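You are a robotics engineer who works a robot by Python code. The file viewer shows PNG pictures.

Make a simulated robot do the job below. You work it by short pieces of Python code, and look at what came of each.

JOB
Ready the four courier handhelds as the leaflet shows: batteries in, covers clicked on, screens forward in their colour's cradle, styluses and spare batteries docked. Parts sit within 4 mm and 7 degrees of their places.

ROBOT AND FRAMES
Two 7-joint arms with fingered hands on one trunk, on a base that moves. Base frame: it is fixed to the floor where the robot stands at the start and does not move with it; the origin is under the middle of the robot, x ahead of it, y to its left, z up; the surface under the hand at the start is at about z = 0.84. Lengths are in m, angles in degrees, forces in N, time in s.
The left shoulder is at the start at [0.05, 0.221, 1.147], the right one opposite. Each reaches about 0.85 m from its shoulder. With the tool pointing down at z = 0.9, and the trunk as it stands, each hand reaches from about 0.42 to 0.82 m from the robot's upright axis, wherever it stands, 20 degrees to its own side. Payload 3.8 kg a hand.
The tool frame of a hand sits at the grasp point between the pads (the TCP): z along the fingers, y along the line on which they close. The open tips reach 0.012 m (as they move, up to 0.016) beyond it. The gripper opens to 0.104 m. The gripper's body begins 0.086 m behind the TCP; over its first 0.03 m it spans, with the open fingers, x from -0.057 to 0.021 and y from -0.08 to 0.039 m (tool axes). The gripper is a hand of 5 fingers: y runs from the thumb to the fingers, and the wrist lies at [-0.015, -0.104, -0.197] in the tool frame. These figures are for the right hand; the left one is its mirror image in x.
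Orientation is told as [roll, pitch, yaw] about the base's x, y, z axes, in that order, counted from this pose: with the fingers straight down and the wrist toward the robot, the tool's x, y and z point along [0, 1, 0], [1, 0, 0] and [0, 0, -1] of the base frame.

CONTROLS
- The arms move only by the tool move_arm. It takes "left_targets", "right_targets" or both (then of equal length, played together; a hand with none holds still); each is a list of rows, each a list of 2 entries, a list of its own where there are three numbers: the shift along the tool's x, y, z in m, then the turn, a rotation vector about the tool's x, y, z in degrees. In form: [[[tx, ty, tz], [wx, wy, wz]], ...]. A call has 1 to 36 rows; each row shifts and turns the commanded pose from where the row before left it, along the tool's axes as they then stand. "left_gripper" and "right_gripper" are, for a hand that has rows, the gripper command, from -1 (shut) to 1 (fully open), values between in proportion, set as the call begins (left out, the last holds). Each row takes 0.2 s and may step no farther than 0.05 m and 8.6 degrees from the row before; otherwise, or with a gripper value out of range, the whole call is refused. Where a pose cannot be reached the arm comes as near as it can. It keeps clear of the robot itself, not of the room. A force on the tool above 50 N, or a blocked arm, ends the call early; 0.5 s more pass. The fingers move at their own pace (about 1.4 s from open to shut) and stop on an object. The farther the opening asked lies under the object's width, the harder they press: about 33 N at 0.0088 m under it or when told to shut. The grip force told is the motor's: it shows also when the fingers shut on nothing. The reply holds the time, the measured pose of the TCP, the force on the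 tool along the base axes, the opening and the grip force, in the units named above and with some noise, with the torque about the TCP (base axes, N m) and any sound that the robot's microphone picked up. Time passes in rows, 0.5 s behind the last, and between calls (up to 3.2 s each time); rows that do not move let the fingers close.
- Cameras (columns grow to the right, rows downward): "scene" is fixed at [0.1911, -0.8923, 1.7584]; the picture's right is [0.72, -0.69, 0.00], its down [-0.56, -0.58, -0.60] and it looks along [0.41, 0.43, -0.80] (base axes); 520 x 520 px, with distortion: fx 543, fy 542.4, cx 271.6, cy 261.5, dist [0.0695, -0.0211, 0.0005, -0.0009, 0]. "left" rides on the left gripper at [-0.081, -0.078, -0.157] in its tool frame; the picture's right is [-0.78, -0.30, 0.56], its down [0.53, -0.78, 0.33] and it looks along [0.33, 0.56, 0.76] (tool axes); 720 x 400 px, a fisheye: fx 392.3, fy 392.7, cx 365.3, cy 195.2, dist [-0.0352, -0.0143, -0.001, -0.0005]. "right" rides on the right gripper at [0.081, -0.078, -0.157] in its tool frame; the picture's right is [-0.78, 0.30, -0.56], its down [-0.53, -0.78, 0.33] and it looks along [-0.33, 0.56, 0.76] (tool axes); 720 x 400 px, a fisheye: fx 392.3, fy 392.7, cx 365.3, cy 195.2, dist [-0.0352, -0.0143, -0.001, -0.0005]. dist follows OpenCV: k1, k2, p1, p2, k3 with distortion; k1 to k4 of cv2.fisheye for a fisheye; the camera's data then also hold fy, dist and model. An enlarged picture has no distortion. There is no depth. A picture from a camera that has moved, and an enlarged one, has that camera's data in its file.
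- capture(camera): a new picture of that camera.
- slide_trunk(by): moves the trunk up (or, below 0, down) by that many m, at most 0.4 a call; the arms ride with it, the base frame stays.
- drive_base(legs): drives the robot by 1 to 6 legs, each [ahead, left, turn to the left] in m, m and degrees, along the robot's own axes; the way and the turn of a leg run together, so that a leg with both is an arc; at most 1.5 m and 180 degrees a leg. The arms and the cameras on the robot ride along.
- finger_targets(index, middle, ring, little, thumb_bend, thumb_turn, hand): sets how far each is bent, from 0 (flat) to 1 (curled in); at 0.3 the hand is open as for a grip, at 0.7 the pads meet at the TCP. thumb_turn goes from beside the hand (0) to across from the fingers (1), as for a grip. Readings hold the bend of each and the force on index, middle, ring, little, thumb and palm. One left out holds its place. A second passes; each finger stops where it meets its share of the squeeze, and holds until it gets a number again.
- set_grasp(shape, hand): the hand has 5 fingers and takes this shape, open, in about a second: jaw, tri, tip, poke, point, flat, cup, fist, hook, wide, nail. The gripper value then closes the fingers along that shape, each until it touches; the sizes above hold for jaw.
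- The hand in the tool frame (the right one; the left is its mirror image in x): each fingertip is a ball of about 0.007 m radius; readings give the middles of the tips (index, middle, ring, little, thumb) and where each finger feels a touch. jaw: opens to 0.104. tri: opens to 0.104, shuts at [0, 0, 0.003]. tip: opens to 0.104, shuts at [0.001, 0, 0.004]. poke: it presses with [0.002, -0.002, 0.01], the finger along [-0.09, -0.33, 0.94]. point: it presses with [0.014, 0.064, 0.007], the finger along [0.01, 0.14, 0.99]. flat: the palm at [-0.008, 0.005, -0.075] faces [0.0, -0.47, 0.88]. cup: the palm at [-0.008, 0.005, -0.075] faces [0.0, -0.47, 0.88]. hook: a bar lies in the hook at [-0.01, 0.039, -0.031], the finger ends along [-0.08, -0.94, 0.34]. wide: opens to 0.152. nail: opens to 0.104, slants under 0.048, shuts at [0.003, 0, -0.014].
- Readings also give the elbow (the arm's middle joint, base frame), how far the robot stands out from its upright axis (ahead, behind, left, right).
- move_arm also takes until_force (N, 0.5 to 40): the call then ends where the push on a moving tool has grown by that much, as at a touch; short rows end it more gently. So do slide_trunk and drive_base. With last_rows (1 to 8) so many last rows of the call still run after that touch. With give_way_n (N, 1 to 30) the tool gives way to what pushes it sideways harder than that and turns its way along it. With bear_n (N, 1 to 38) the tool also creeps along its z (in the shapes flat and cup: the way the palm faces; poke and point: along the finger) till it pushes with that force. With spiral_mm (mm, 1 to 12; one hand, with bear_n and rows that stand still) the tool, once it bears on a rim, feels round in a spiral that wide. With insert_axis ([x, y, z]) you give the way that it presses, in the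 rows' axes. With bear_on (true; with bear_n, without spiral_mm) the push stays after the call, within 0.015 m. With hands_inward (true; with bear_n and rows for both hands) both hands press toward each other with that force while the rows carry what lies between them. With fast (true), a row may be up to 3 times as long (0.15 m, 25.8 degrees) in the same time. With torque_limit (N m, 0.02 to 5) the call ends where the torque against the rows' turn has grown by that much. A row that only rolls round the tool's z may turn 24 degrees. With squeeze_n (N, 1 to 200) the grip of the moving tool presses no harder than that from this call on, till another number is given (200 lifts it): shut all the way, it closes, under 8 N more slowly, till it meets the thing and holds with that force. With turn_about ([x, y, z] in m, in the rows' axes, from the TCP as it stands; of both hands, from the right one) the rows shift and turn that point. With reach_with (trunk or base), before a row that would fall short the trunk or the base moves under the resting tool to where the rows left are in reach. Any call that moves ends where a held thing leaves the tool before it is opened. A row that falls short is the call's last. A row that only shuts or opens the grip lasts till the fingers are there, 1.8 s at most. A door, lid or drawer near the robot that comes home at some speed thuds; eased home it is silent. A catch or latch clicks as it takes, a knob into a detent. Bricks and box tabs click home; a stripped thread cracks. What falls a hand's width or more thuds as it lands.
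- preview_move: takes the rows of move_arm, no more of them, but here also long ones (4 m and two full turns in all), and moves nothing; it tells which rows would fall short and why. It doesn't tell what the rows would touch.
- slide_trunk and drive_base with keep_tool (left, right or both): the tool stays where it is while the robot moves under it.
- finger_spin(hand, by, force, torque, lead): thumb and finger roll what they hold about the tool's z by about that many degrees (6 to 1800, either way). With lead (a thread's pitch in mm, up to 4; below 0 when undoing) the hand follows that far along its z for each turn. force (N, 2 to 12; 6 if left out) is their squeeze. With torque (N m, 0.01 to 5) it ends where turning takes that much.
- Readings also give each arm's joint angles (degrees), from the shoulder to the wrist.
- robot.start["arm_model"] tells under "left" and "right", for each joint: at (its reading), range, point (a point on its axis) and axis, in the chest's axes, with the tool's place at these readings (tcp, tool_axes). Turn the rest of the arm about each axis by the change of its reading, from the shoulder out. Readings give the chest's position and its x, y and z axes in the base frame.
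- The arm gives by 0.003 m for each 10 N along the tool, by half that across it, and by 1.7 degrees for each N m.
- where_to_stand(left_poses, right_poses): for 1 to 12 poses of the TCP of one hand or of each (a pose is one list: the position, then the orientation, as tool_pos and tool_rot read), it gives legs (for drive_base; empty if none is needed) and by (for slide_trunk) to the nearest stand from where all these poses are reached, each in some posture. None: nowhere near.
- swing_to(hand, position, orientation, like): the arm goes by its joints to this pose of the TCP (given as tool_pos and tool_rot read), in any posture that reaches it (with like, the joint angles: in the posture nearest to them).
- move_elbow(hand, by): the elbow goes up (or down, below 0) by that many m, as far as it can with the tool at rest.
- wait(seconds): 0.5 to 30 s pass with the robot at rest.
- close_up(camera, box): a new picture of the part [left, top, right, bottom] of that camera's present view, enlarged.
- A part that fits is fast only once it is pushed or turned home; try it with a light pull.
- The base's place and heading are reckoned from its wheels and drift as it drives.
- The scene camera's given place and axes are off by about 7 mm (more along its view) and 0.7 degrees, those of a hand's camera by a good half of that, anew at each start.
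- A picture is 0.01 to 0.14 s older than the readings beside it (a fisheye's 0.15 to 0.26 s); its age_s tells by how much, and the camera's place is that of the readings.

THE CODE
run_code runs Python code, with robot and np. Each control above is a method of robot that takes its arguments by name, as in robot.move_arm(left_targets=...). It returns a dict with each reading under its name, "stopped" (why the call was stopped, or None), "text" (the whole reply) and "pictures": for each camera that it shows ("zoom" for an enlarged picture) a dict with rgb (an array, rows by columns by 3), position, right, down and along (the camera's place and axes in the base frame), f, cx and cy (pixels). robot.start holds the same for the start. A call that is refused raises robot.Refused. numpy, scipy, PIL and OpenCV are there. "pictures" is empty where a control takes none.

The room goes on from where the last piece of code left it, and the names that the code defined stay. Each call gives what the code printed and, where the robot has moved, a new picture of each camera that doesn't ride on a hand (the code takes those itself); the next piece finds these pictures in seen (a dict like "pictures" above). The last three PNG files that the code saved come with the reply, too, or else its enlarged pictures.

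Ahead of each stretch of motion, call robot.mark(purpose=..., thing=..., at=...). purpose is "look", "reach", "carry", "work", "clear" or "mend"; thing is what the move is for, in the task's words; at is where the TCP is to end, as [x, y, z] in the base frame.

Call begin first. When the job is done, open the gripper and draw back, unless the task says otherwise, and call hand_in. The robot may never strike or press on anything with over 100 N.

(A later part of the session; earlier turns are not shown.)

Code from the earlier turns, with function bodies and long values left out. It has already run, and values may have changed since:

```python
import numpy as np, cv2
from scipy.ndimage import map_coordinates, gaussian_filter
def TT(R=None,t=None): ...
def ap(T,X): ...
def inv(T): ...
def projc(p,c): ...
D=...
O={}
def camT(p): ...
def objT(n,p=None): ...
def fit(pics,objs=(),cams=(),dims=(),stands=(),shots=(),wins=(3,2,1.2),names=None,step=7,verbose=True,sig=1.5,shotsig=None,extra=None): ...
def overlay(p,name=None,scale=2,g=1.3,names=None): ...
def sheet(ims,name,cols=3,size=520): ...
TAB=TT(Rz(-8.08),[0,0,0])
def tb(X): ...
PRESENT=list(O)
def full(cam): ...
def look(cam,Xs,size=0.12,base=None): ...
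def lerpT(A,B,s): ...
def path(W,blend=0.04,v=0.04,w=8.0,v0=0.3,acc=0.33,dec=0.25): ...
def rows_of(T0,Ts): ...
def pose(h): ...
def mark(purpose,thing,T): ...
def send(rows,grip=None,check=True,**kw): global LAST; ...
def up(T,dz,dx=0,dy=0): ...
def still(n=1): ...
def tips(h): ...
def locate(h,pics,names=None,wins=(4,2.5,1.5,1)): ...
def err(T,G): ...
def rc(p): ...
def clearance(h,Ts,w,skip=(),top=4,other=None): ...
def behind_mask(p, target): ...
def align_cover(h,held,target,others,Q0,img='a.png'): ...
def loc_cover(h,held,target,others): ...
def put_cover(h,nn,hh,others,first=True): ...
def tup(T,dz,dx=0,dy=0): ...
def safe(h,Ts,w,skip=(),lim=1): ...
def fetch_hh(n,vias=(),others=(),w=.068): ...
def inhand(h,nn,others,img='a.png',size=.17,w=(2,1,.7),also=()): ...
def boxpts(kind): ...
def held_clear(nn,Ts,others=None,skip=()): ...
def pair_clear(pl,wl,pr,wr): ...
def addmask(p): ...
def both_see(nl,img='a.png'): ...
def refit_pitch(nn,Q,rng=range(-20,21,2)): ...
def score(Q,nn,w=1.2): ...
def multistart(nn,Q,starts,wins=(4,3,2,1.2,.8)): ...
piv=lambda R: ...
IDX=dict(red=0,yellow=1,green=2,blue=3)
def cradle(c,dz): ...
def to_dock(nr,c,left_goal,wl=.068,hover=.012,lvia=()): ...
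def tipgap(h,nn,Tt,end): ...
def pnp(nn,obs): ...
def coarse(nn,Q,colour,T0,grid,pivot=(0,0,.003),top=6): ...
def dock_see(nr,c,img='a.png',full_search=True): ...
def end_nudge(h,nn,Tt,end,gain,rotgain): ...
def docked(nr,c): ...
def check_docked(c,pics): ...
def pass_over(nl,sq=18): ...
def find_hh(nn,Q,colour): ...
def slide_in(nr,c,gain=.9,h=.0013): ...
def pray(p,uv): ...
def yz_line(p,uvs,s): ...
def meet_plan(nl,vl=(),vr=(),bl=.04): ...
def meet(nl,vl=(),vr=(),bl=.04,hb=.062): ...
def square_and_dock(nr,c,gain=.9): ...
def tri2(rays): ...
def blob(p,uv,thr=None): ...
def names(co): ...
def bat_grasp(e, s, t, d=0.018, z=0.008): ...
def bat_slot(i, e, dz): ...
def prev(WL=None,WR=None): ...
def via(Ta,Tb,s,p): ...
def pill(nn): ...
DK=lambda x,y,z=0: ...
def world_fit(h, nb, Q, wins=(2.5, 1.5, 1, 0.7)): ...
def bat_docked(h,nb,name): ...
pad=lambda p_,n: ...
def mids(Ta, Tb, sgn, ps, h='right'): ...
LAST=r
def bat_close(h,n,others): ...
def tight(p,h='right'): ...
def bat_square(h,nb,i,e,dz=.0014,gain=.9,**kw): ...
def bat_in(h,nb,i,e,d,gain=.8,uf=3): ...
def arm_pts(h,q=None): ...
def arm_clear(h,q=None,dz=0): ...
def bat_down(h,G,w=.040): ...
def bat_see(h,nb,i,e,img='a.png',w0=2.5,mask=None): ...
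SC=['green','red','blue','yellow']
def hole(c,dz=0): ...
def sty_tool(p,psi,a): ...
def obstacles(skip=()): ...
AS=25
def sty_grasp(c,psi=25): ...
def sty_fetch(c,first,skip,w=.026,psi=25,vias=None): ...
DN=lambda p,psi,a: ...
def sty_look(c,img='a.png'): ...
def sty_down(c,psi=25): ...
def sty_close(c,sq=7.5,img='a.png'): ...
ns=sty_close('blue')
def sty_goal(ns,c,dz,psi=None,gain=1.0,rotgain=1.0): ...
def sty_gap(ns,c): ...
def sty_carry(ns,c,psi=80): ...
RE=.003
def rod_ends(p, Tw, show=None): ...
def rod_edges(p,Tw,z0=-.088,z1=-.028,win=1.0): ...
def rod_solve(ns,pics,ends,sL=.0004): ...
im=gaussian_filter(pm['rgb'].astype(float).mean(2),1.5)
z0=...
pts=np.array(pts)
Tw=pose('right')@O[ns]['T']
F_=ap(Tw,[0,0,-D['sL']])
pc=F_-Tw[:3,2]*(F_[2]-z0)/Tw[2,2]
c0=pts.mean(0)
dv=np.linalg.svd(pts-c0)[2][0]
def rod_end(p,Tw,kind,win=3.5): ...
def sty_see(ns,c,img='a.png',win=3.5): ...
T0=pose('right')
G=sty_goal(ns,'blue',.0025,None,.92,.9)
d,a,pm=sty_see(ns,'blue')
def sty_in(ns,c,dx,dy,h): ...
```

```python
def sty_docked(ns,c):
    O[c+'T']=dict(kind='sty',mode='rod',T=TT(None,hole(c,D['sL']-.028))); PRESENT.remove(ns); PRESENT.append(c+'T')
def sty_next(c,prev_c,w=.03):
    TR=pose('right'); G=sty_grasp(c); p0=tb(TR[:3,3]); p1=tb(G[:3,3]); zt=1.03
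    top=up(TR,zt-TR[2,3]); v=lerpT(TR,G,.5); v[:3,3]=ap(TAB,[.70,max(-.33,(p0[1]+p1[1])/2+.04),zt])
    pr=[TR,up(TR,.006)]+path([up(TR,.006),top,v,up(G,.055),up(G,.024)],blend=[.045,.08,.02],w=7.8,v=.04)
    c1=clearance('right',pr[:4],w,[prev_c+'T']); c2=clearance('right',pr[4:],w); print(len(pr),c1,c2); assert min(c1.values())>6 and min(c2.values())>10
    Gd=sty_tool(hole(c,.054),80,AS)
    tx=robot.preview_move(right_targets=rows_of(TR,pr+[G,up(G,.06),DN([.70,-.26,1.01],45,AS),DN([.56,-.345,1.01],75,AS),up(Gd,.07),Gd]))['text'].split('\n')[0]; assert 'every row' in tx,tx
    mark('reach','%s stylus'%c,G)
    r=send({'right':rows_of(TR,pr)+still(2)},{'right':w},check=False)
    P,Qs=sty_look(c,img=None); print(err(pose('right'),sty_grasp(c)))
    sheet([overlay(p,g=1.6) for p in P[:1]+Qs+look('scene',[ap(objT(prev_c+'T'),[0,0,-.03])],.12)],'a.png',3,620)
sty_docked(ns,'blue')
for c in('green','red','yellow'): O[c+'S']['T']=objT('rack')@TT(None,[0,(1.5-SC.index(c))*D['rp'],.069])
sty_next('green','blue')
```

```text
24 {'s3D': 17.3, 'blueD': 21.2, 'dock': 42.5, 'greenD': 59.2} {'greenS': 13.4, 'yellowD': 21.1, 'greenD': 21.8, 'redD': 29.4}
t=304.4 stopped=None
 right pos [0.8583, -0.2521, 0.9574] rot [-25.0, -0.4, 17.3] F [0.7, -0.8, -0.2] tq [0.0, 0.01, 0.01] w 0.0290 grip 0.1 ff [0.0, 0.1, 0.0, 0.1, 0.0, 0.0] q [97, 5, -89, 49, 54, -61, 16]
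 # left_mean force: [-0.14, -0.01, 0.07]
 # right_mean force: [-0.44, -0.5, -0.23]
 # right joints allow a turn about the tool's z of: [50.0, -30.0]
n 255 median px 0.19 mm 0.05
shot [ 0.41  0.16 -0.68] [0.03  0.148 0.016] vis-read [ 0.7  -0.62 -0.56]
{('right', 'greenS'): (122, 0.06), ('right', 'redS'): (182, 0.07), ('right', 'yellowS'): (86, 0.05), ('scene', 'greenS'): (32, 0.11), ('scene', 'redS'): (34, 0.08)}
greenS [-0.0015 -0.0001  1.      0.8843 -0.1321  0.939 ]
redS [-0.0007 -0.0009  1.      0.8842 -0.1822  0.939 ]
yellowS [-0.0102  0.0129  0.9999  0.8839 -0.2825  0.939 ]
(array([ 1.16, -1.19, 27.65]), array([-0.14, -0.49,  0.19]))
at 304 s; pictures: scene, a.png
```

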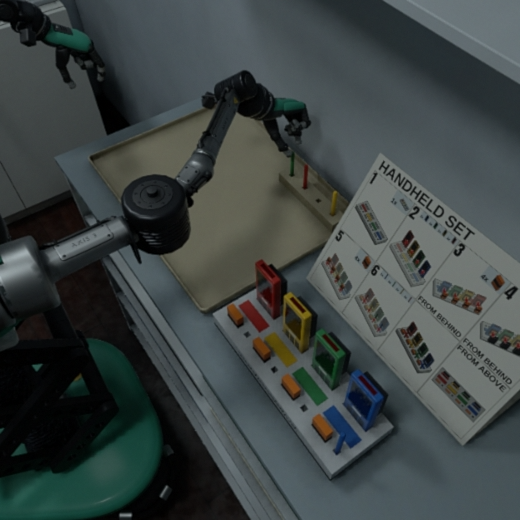

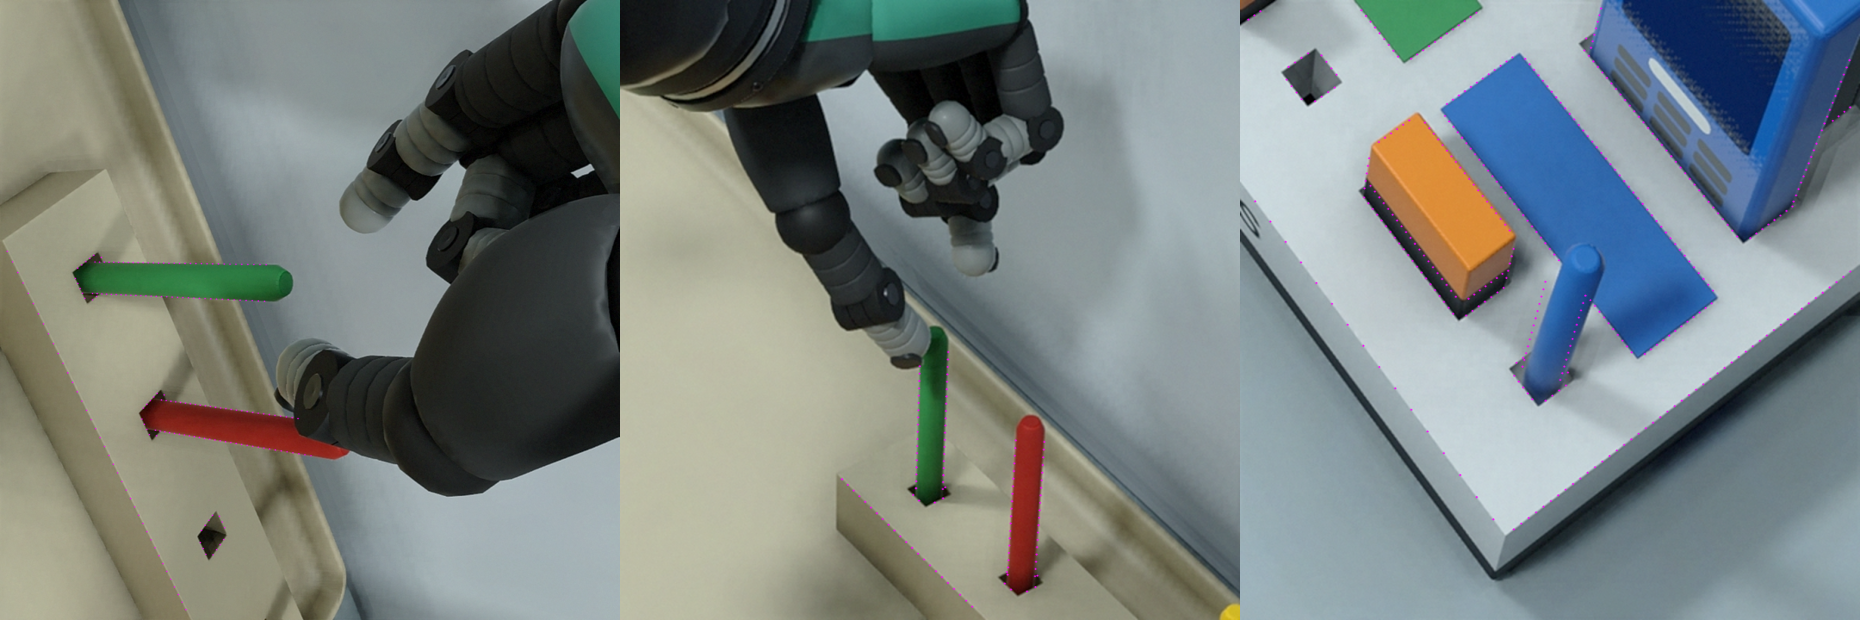

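```python
def sty_down(c,psi=25,w=.02):
    T0=pose('right'); G=sty_grasp(c,psi)@TT(None,[-.0004,0,0]); H_=T0[2,3]-G[2,3]
    r=send({'right':rows_of(T0,[TT(G[:3,:3],np.r_[(T0[:2,3]+(G[:2,3]-T0[:2,3])*min(1,s*2)),G[2,3]+(1-s)*H_]) for s in(.2,.5,.78,.94,1)])+still(1)},{'right':w})
    P,Qs=sty_look(c,img=None); tp=ap(inv(objT(c+'S'))@pose('right'),tips('right')[[0,4]]); u=tp[0]-tp[1]; u[2]=0; u/=np.linalg.norm(u)
    off=[round(1000*float(np.cross(u,t_)[2]),2) for t_ in tp]; print('tips along',(tp@u*1000).round(1),'aside',off,'height',(tp[:,2]*1000).round(1)); return off
off=sty_down('green')
if abs(off[0])<1.8: ns=sty_close('green',sq=7.5)
```

```text
t=305.8 stopped=None
 right pos [0.8572, -0.2509, 0.9295] rot [-24.6, 0.0, 16.8] F [-0.2, -0.2, -0.6] tq [0.01, -0.02, 0.0] w 0.0202 grip 0.1 ff [0.0, 0.0, 0.0, 0.0, 0.1, 0.1] q [95, 4, -89, 48, 52, -59, 18]
 # right joints allow a turn about the tool's z of: [50.0, -30.0]
n 245 median px 0.16 mm 0.04
shot [1.37 1.1  0.06] [-0.032  0.242 -0.043] vis-read [ 1.25 -1.49 -0.45]
{('right', 'greenS'): (117, 0.07), ('right', 'redS'): (104, 0.07), ('right', 'yellowS'): (95, 0.04), ('scene', 'greenS'): (25, 0.09), ('scene', 'redS'): (34, 0.08)}
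greenS [-0.0036 -0.0002  1.      0.8841 -0.132   0.939 ]
redS [-0.0042 -0.0012  1.      0.8841 -0.1822  0.939 ]
yellowS [-0.0135  0.0149  0.9998  0.8838 -0.2826  0.939 ]
tips along [ 18.7 -16.5] aside [-1.63, -1.63] height [-13.6 -12.9]
t=307.3 stopped=None
 right pos [0.8572, -0.2508, 0.9296] rot [-24.6, 0.0, 16.8] F [0.1, -0.4, 0.1] tq [0.0, -0.01, 0.0] w 0.0062 grip 7.4 ff [6.1, 0.0, 0.0, 0.0, 5.8, 0.1] q [95, 4, -89, 48, 52, -59, 18]
 # left_mean force: [-0.04, -0.18, -0.17]
 # right_mean force: [0.17, 0.13, 0.16]
 # right_touch: [[0.0009, 0.0039, 0.0038], -, -, -, [-0.0006, -0.0045, 0.0032]]
 # right joints allow a turn about the tool's z of: [50.0, -30.0]
n 247 median px 0.15 mm 0.03
shot [0.94 0.9  0.11] [ 0.022  0.18  -0.056] vis-read [ 1.29 -1.06 -1.  ]
{('right', 'greenS'): (48, 0.07), ('scene', 'greenS'): (24, 0.11)}
rod [ 0.0163  0.0093  0.9998  0.8852 -0.1318  0.939 ]
tips along [10.  -9.3] aside [0.17, 0.17] height [-15.  -12.9]
at 307 s; pictures: scene, a.png
```

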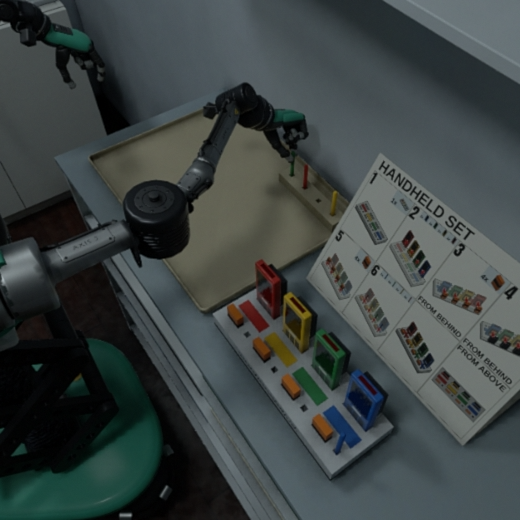

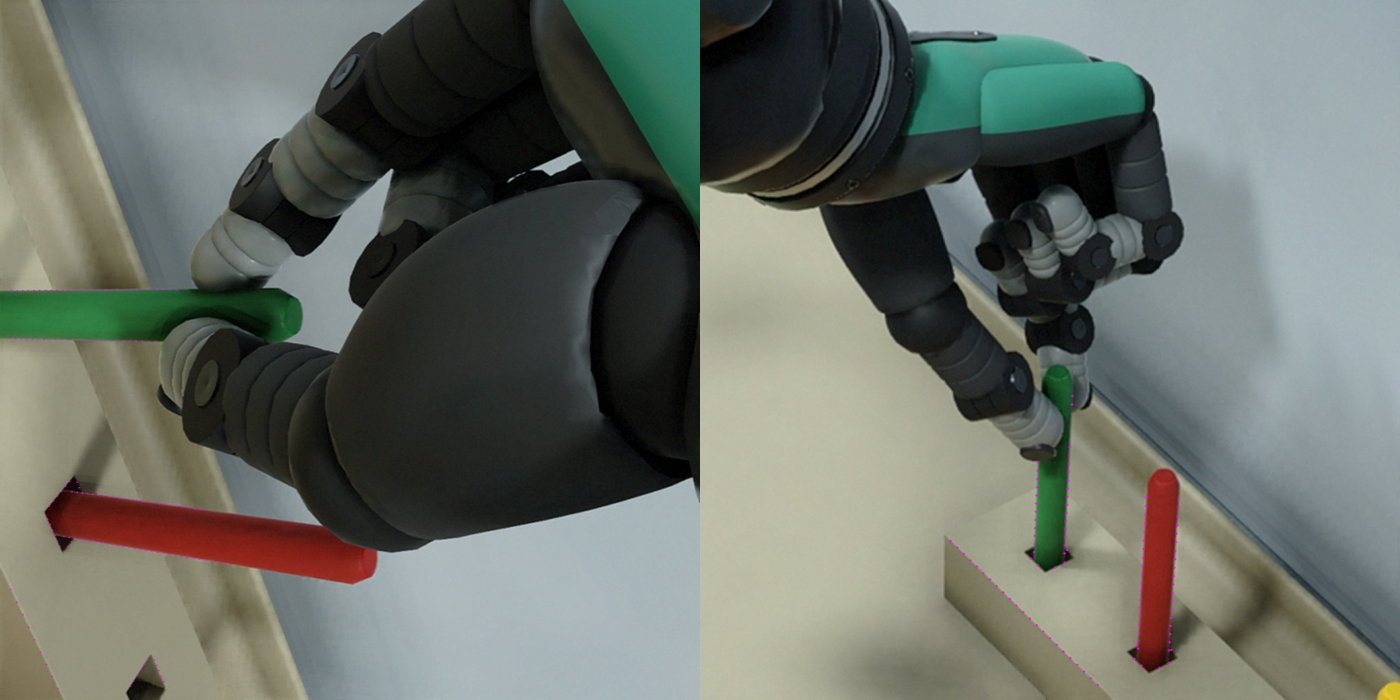

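```python
print(clearance('right',sty_tool(hole('green',.051),80,AS),.03))
r=sty_carry(ns,'green')
d,a,pm=sty_see(ns,'green',win=5)
```

```text
{'s2D': 15.7, 's3D': 16.5, 'greenD': 19.6, 'blueD': 37.0}
27 {'wall': 31.1, 'greenD': 32.4, 'redS': 34.7, 'blueD': 44.4} {'dock': 9.0, 's2D': 16.2, 's0D': 19.3, 's1D': 19.3} [4, 12, 23, 36, 46, 65, 69, 72] [0.0, 0.0, 0.0, 0.0, 0.0, 9.5, 42.3, 76.8]
t=313.3 stopped=None
 right pos [0.4707, -0.6714, 0.9777] rot [-24.2, -1.2, 72.2] F [-0.2, 0.3, 0.4] tq [0.0, -0.03, 0.02] w 0.0061 grip 3.3 ff [2.4, 0.1, 0.0, 0.0, 2.5, 0.0] q [95, 100, -84, 88, 132, -76, -107]
 # left_mean force: [-0.1, -0.04, 0.18]
 # right_mean force: [-0.18, 0.14, -0.46]
 # right_touch: [[-0.0005, 0.0042, 0.0051], -, -, -, [-0.0004, -0.0041, 0.0043]]
 # right joints allow a turn about the tool's z of: [70.0, -100.0]
n 1288 median px 0.37 mm 0.09
shot [-0.09 -0.05 -0.39] [-0.062 -0.157 -0.11 ] vis-read [0.27 0.75 0.17]
(np.float64(1.37), 56, array([ 0.03, -0.02]), array([ 0.66,  0.02, -0.01]), np.float64(4.421), np.float64(94.71))
(np.float64(1.86), 57, array([ 0.08, -0.06]), array([ 0.74, -0.05, -0.01]), np.float64(4.41), np.float64(94.71))
foot off mm [-1.72 -0.42 14.41] lean [ 0.5  -0.05]
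pinch under top [-0.015 -0.015]
at 313 s; pictures: scene, a.png
```

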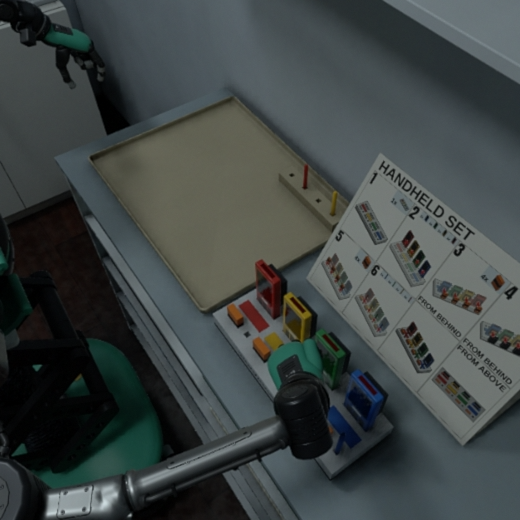

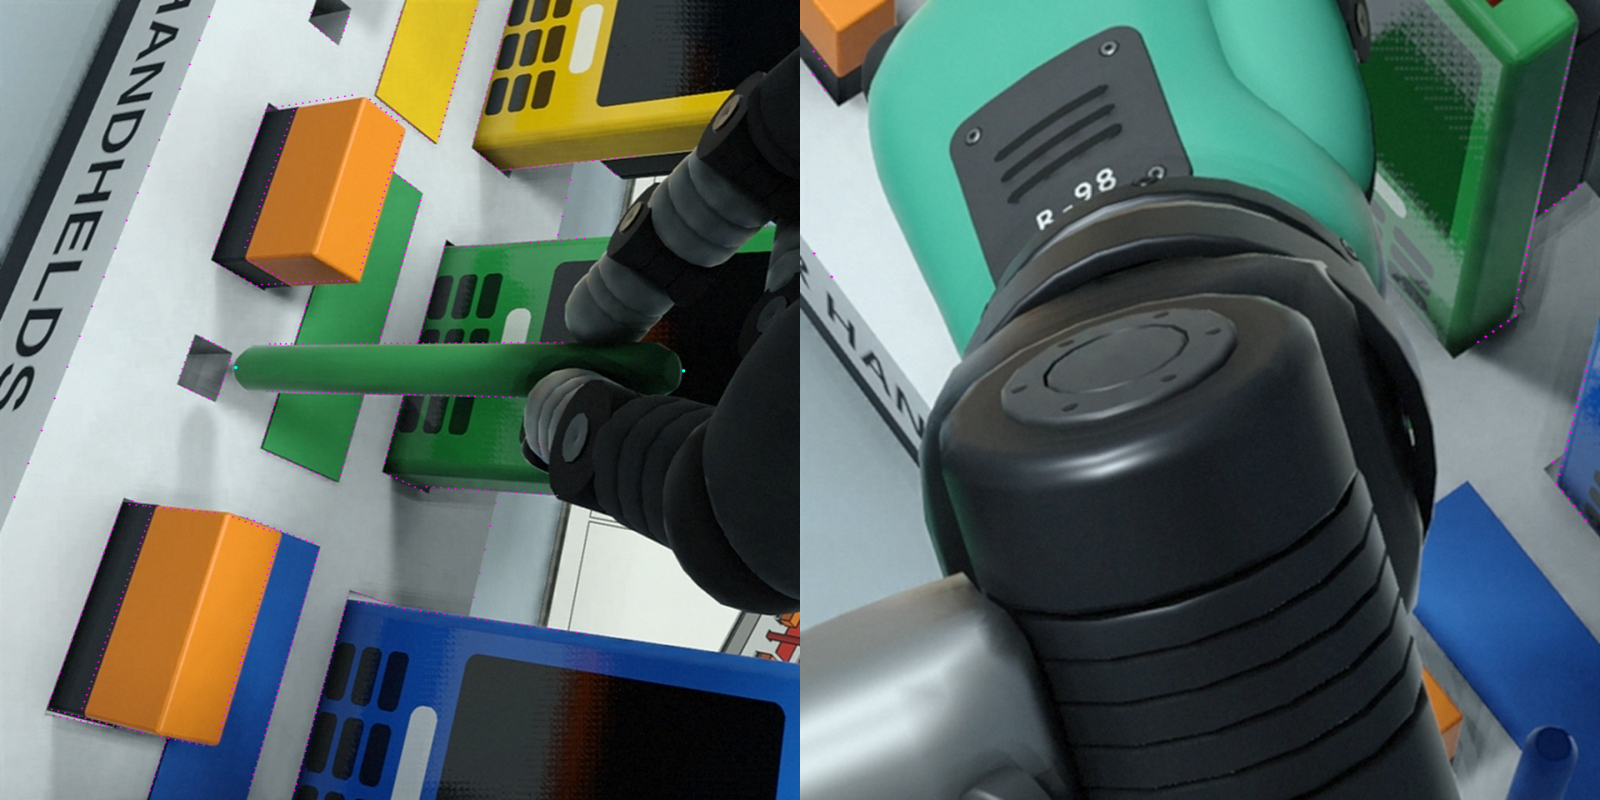

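```python
def sty_in(ns,c,dx,dy,h):
    T0=pose('right'); G=tup(T0,-max(0,h-2)/1000,dx/1000,dy/1000); mark('carry','%s stylus into the dock'%c,up(G,-.03))
    pre=[up(G,z_) for z_ in np.linspace(max(0,h-2)/1000,0,int(np.ceil(max(0,h-2)/4.8))+1)[1:-1]]
    r=send({'right':rows_of(T0,pre+[G]+[up(G,-d_) for d_ in(.002,.005,.009,.014,.019,.024,.028,.030,.0315)])+still(1)},until_force=2)
    fl=full('right'); y=(1.5-IDX[c])*D['dp']+D['ssy']
    Pl=look('right',[DK(-.03,y),DK(0,y+.08,.02),DK(0,y-.04,.02)],.14,fl)
    for p in Pl: p['skip']=[n for n in p['objs'] if n!='dock' and (not n.endswith('D') or n[0]=='s')]
    locate('right',Pl,wins=(5,3,2,1.2,.8)); Tw=pose('right')@O[ns]['T']; pm=look('right',[ap(Tw,[0,0,-.035])],.11,fl)[0]; uv,t=rod_end(pm,Tw,'top',4)
    sty_gap(ns,c); print('top slid up by mm',round(t,2)); im=overlay(pm,g=1.7); cv2.circle(im,tuple(int(v) for v in (uv+.5)*im.shape[0]/720),3,(0,255,255),-1); sheet([im],'a.png',1,800)
    return r
r=sty_in(ns,'green',1.9,.5,d[2])
```

```text
t=316.4 stopped=stopped in row 13 (right hand): the force on the tool changed by as much as was asked; the commanded pose now lies on the row's line, as far along as the tool got
 right pos [0.475, -0.6715, 0.936] rot [-24.2, -1.2, 72.2] F [-0.5, 0.2, 1.4] tq [0.0, 0.02, 0.0] w 0.0077 grip 4.2 ff [3.3, 0.0, 0.0, 0.1, 3.4, 0.0] q [92, 99, -88, 88, 134, -70, -112]
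 # right_touch: [[-0.0006, 0.0037, 0.0041], -, -, -, [-0.0012, -0.004, 0.0027]]
 # right joints allow a turn about the tool's z of: [110.0, -100.0]
 # stopped in row 13 (right hand): the force on the tool changed by as much as was asked; the commanded pose now lies on the row's line, as far along as the tool got
n 1019 median px 0.46 mm 0.11
shot [ 0.59 -0.33  0.05] [-0.062 -0.21  -0.008] vis-read [-0.79  1.78 -0.3 ]
foot off mm [  1.37   0.91 -27.76] lean [ 0.49 -0.02]
top slid up by mm 0.84
at 316 s; pictures: scene, a.png
```

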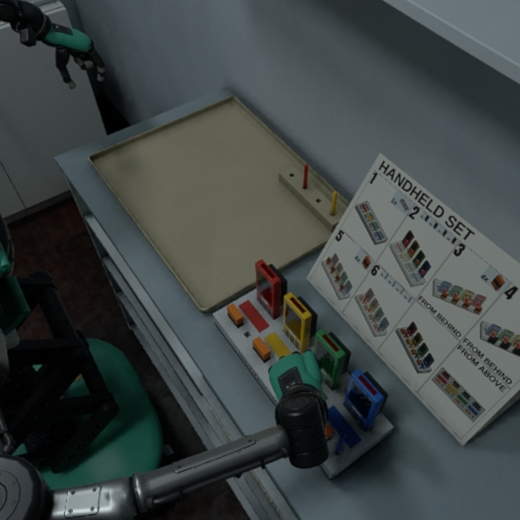

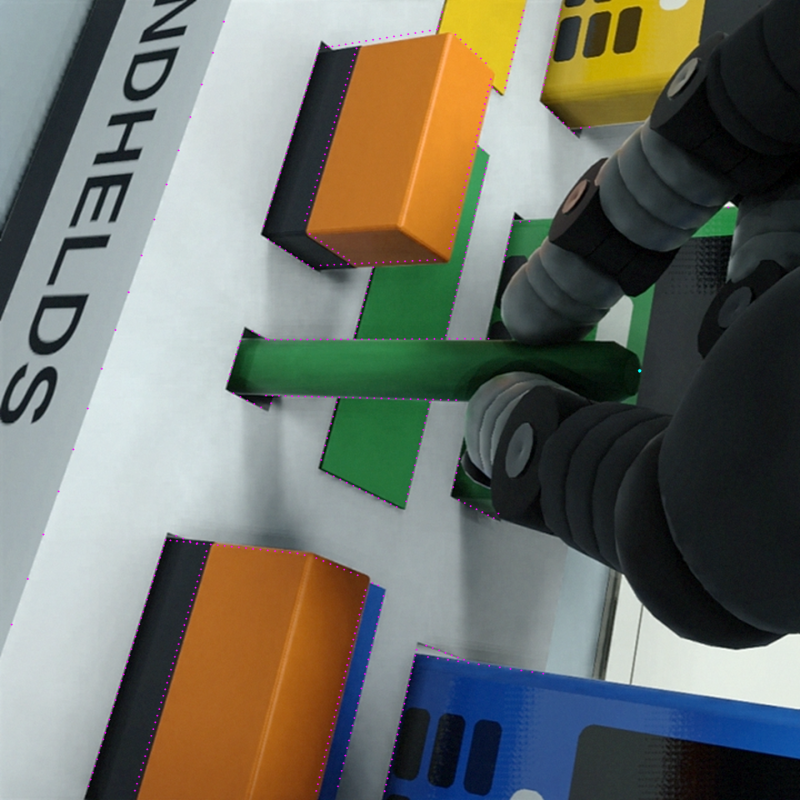

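```python
sty_docked(ns,'green')
for c in('red','yellow'): O[c+'S']['T']=objT('rack')@TT(None,[0,(1.5-SC.index(c))*D['rp'],.069])
sty_next('yellow','green')
```

```text
20 {'greenD': 16.2, 's2D': 17.4, 's3D': 17.9, 'blueD': 35.5} {'yellowS': 13.4, 'yellowD': 21.6, 'redD': 24.5, 'greenD': 31.4}
t=322.0 stopped=None
 right pos [0.8357, -0.3994, 0.9568] rot [-25.1, -0.4, 17.2] F [0.3, 0.1, 0.1] tq [0.0, 0.01, -0.02] w 0.0318 grip 0.1 ff [0.0, 0.0, 0.0, 0.0, 0.0, 0.0] q [96, 27, -86, 63, 57, -58, 8]
 # left_mean force: [-0.28, -0.3, -0.38]
 # right_mean force: [-0.27, -0.17, -0.42]
 # right joints allow a turn about the tool's z of: [90.0, -40.0]
n 203 median px 0.27 mm 0.07
shot [0.19 1.31 0.1 ] [-0.072  0.154 -0.082] vis-read [ 0.48 -2.01 -1.46]
{('right', 'yellowS'): (118, 0.05), ('right', 'redS'): (56, 0.06), ('scene', 'redS'): (24, 0.07), ('scene', 'yellowS'): (30, 0.06)}
redS [ 0.0051  0.003   1.      0.8846 -0.1818  0.939 ]
yellowS [-0.0036  0.0027  1.      0.8837 -0.2821  0.939 ]
(array([-0.31, -1.32, 26.15]), array([-0.03, -0.3 ,  0.1 ]))
at 322 s; pictures: scene, a.png
```

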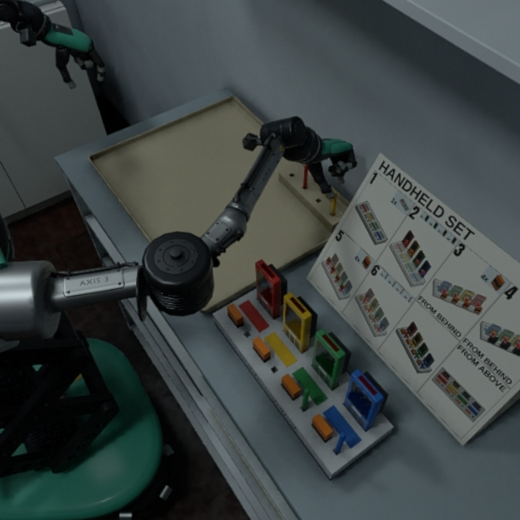

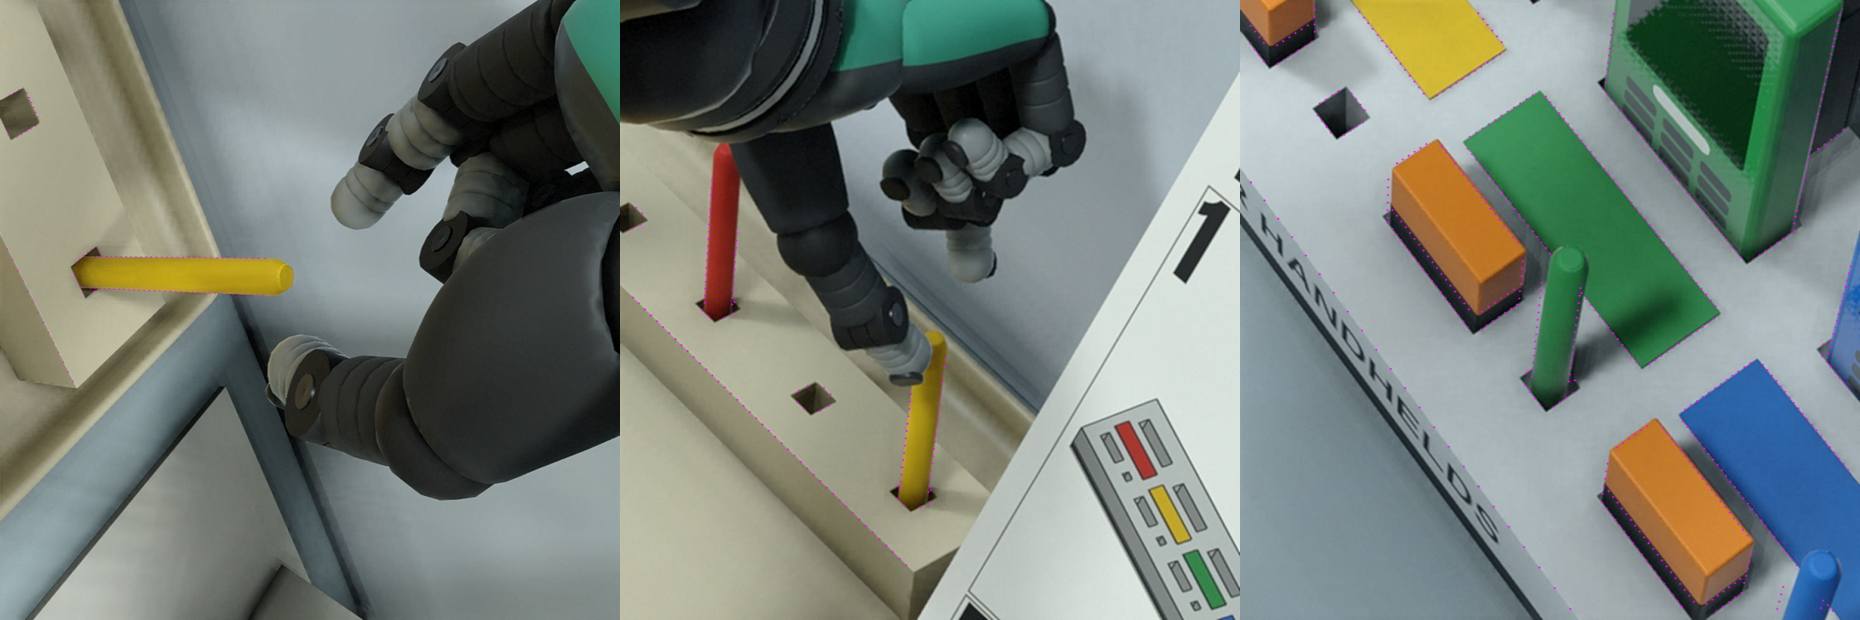

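```python
off=sty_down('yellow')
assert abs(off[0])<1.8
ns=sty_close('yellow',sq=7.5,img='b.png')
assert min(LAST['right_finger forces'][0],LAST['right_finger forces'][4])>2 and LAST['right_width']>.004
print(clearance('right',sty_tool(hole('yellow',.051),80,AS),.03))
r=sty_carry(ns,'yellow')
d,a,pm=sty_see(ns,'yellow',win=5)
```

```text
t=323.4 stopped=None
 right pos [0.8376, -0.3994, 0.9286] rot [-24.9, -0.3, 17.3] F [-0.3, -0.8, -0.1] tq [-0.02, 0.02, 0.03] w 0.0204 grip 0.1 ff [0.0, 0.1, 0.0, 0.0, 0.0, 0.1] q [93, 27, -86, 63, 55, -56, 9]
 # right joints allow a turn about the tool's z of: [90.0, -40.0]
n 186 median px 0.18 mm 0.04
shot [0.31 0.79 0.34] [-0.049  0.153  0.016] vis-read [-0.86 -1.08  0.96]
{('right', 'yellowS'): (110, 0.04), ('right', 'redS'): (64, 0.06), ('scene', 'redS'): (9, 0.07), ('scene', 'yellowS'): (25, 0.09)}
redS [ 0.0136  0.0009  0.9999  0.8851 -0.182   0.939 ]
yellowS [-0.0053 -0.0005  1.      0.8836 -0.2823  0.939 ]
tips along [ 17.2 -14.4] aside [-0.44, -0.44] height [-12.9 -10.9]
t=324.9 stopped=None
 right pos [0.8377, -0.3994, 0.9287] rot [-24.9, -0.3, 17.3] F [-0.4, -0.5, 0.0] tq [-0.01, -0.03, -0.02] w 0.0062 grip 7.9 ff [5.8, 0.0, 0.0, 0.0, 5.7, 0.0] q [93, 27, -86, 63, 55, -56, 9]
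 # left_mean force: [0.1, -0.02, -0.19]
 # right_mean force: [0.03, -0.04, 0.42]
 # right_touch: [[0.0005, 0.0035, 0.0045], -, -, -, [-0.0016, -0.0034, 0.0037]]
 # right joints allow a turn about the tool's z of: [90.0, -40.0]
n 187 median px 0.17 mm 0.04
shot [0.16 0.61 1.05] [-0.02   0.156 -0.   ] vis-read [-0.26 -1.07  0.43]
{('right', 'yellowS'): (49, 0.05), ('scene', 'yellowS'): (23, 0.12)}
rod [ 0.0272  0.0087  0.9996  0.8858 -0.2821  0.939 ]
tips along [ 9.3 -9.8] aside [0.67, 0.67] height [-13.3 -12.7]
{'s1D': 15.7, 's2D': 16.5, 'yellowD': 19.6, 'greenD': 36.0}
23 {'wall': 31.5, 'yellowD': 34.0, 'redD': 39.3, 'greenD': 44.1} {'dock': 9.0, 's1D': 16.2, 's0D': 19.3, 'rack': 20.6} [4, 12, 23, 36, 46, 65, 70, 73] [0.0, 0.0, 0.0, 0.0, 0.0, 9.3, 41.8, 76.2]
t=330.1 stopped=None
 right pos [0.4824, -0.5839, 0.9777] rot [-24.8, -1.9, 71.7] F [0.4, -0.2, -0.1] tq [0.01, -0.01, -0.03] w 0.0069 grip 3.4 ff [2.4, 0.1, 0.0, 0.0, 2.4, 0.0] q [95, 104, -84, 108, 129, -65, -95]
 # left_mean force: [0.23, 0.04, 0.29]
 # right_mean force: [-0.33, 0.29, -0.21]
 # right_touch: [[-0.0013, 0.0045, 0.0043], -, -, -, [-0.0023, -0.0046, 0.0041]]
 # right joints allow a turn about the tool's z of: [60.0, -120.0]
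n 1213 median px 0.35 mm 0.09
shot [ 1.03 -0.4   0.22] [ 0.121 -0.138 -0.006] vis-read [-0.37  1.16 -0.77]
(np.float64(0.86), 60, array([ 0.1 , -0.08]), array([ 1.51, -0.03, -0.01]), np.float64(4.421), np.float64(94.72))
(np.float64(0.74), 60, array([ 0.14, -0.1 ]), array([ 1.55, -0.12, -0.01]), np.float64(4.42), np.float64(94.72))
foot off mm [-2.72  3.26 12.85] lean [ 0.38 -0.74]
pinch under top [-0.0148 -0.0151]
at 330 s; pictures: scene, b.png, a.png
```

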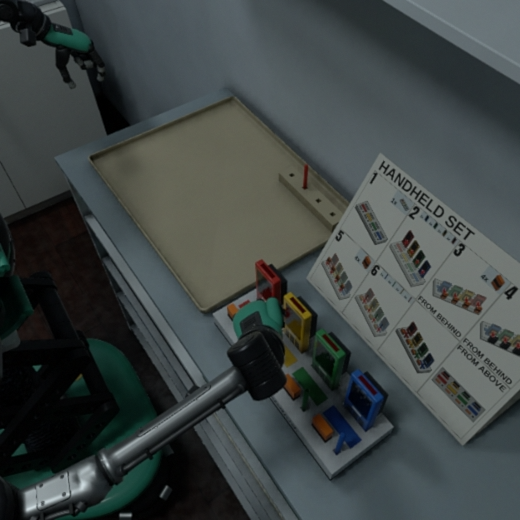

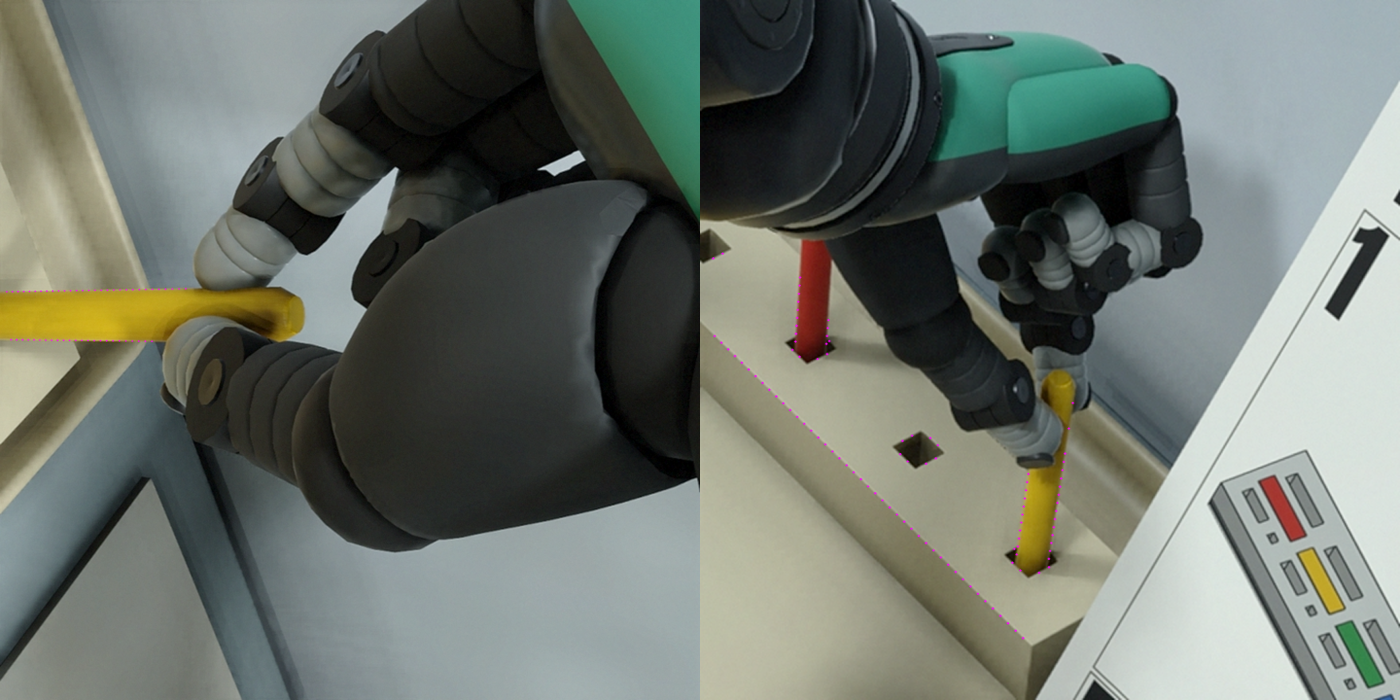

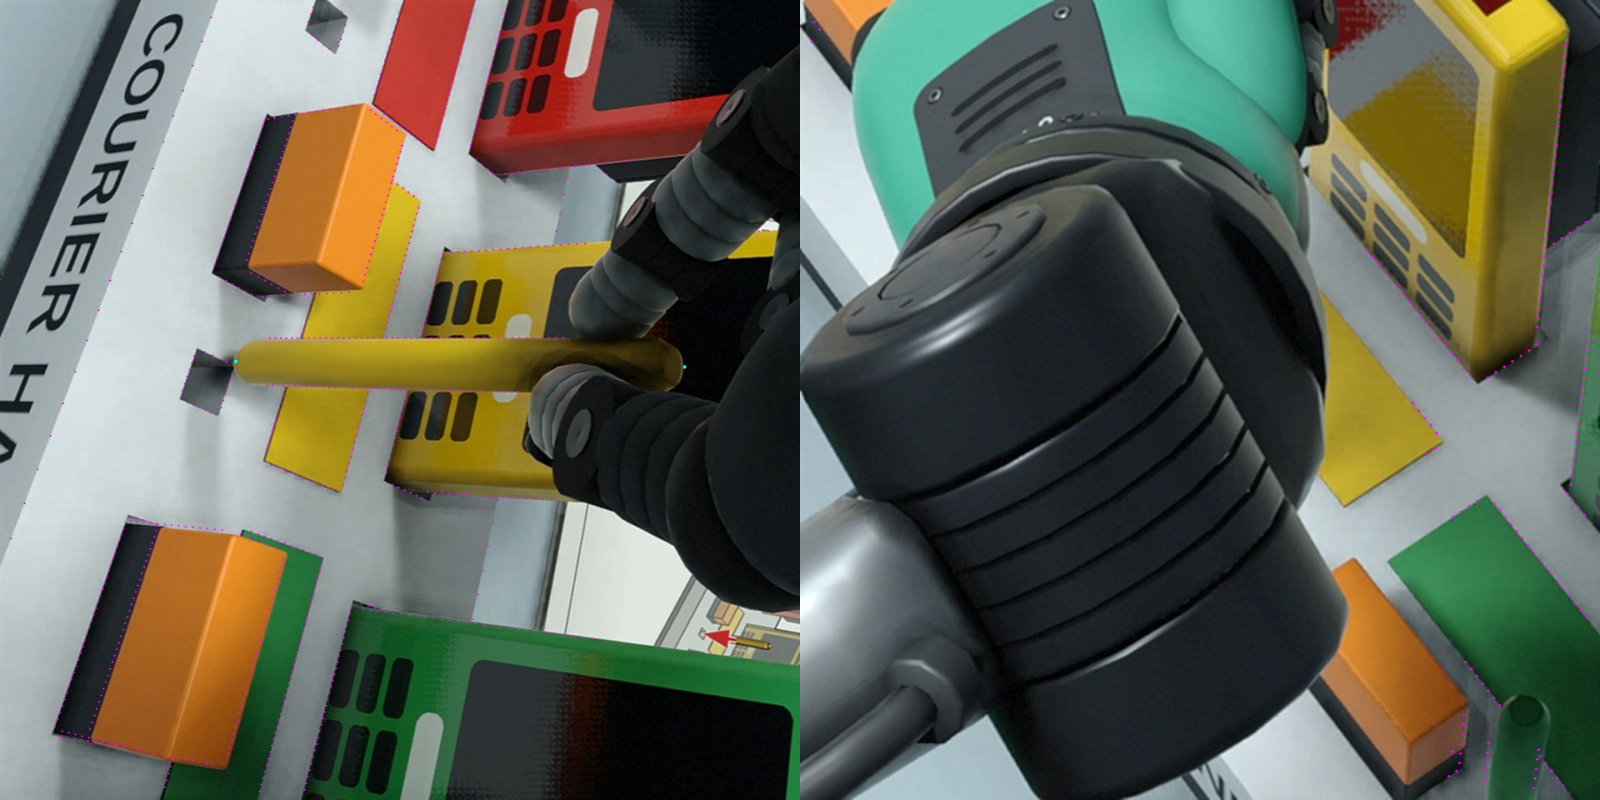

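```python
r=sty_in(ns,'yellow',2.4,-3.25,d[2])
```

```text
t=333.6 stopped=stopped in row 13 (right hand): the force on the tool changed by as much as was asked; the commanded pose now lies on the row's line, as far along as the tool got
 right pos [0.485, -0.5876, 0.9367] rot [-24.8, -1.9, 71.8] F [-0.2, -0.2, 1.4] tq [0.01, 0.02, -0.01] w 0.0062 grip 3.7 ff [3.1, 0.0, 0.1, 0.0, 3.4, 0.1] q [92, 104, -88, 107, 130, -60, -100]
 # right_touch: [[-0.0017, 0.0046, 0.0034], -, -, -, [-0.0006, -0.0036, 0.0043]]
 # right joints allow a turn about the tool's z of: [60.0, -120.0]
 # stopped in row 13 (right hand): the force on the tool changed by as much as was asked; the commanded pose now lies on the row's line, as far along as the tool got
n 930 median px 0.37 mm 0.09
shot [ 1.03 -1.39 -0.63] [ 0.064 -0.131 -0.039] vis-read [-0.31  1.29 -0.49]
foot off mm [  0.35   0.03 -27.87] lean [ 0.43 -0.69]
top slid up by mm 0.92
at 334 s; pictures: scene, a.png
```

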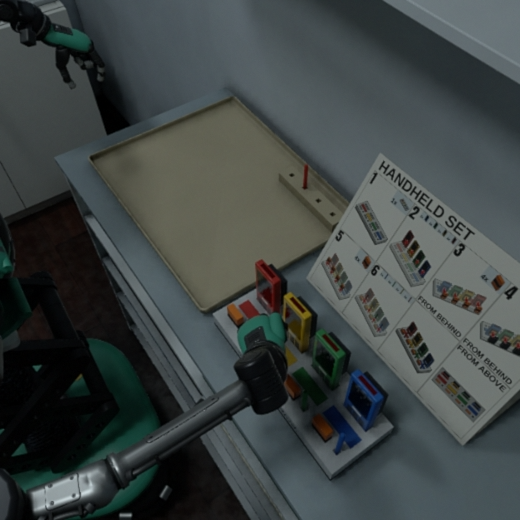

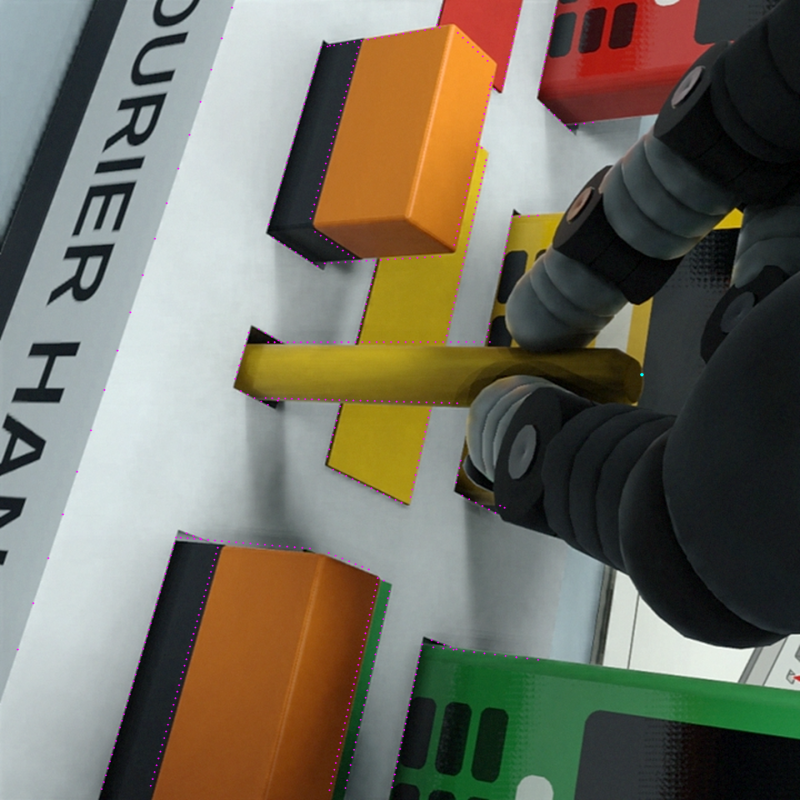

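```python
sty_docked(ns,'yellow')
O['redS']['T']=objT('rack')@TT(None,[0,(1.5-SC.index('red'))*D['rp'],.069])
sty_next('red','yellow')
```

```text
20 {'s2D': 17.5, 'yellowD': 18.2, 's1D': 18.3, 'greenD': 33.6} {'redS': 13.4, 'redD': 21.4, 'yellowD': 25.8, 'wall': 31.6}
t=339.1 stopped=None
 right pos [0.8512, -0.3019, 0.955] rot [-24.9, -0.2, 17.3] F [-0.3, 0.7, -0.5] tq [0.0, -0.02, -0.01] w 0.0298 grip 0.0 ff [0.0, 0.0, 0.0, 0.1, 0.0, 0.0] q [96, 14, -85, 57, 53, -62, 14]
 # left_mean force: [-0.13, 0.06, 0.32]
 # right_mean force: [0.03, -0.23, -0.21]
 # right joints allow a turn about the tool's z of: [70.0, -40.0]
n 282 median px 0.22 mm 0.05
shot [0.49 1.55 0.93] [0.022 0.201 0.028] vis-read [-0.16 -0.75  0.28]
{('right', 'redS'): (194, 0.05), ('scene', 'redS'): (31, 0.14)}
redS [-0.0031 -0.0012  1.      0.884  -0.1821  0.939 ]
(array([ 0.36, -1.58, 26.09]), array([ 0.2 , -0.4 ,  0.19]))
at 339 s; pictures: scene, a.png
```

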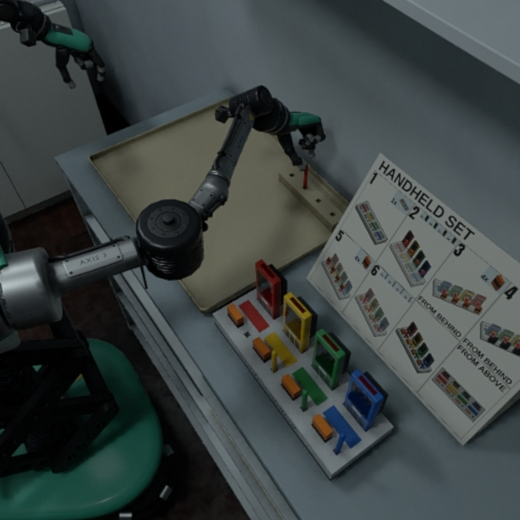

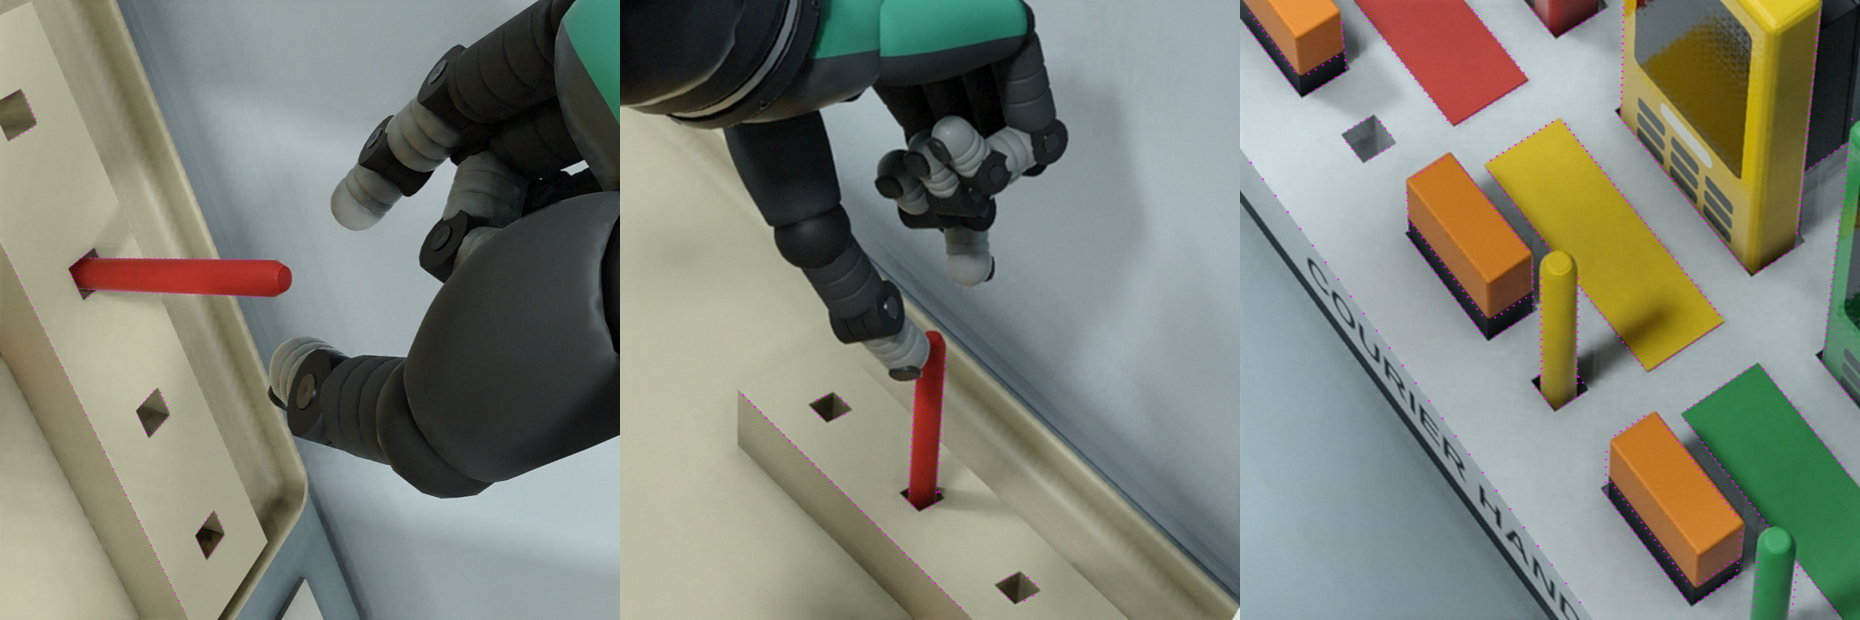

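```python
off=sty_down('red')
assert abs(off[0])<1.8
ns=sty_close('red',sq=7.5,img='b.png')
assert min(LAST['right_finger forces'][0],LAST['right_finger forces'][4])>2 and LAST['right_width']>.004
print(clearance('right',sty_tool(hole('red',.051),80,AS),.03))
r=sty_carry(ns,'red')
d,a,pm=sty_see(ns,'red',win=5)
```

```text
t=340.5 stopped=None
 right pos [0.8508, -0.3016, 0.9281] rot [-25.1, 0.1, 16.8] F [-0.4, 0.6, 0.0] tq [-0.03, -0.01, -0.01] w 0.0222 grip 0.0 ff [0.0, 0.0, 0.0, 0.0, 0.0, 0.1] q [93, 13, -87, 55, 51, -59, 16]
 # right joints allow a turn about the tool's z of: [60.0, -30.0]
n 255 median px 0.18 mm 0.04
shot [1.15 0.95 0.7 ] [0.076 0.258 0.034] vis-read [ 0.55 -1.13  1.18]
{('right', 'redS'): (198, 0.05), ('scene', 'redS'): (25, 0.12)}
redS [-0.0043 -0.0002  1.      0.884  -0.1821  0.939 ]
tips along [ 18.6 -16. ] aside [-1.86, -1.86] height [-13.9 -11.7]
Traceback (most recent call last):
  File "code188", line 2, in <module>
    assert abs(off[0])<1.8
           ^^^^^^^^^^^^^^^
AssertionError
at 340 s; pictures: scene, 1667_zoom.png, 1668_zoom.png, 1670_zoom.png
```

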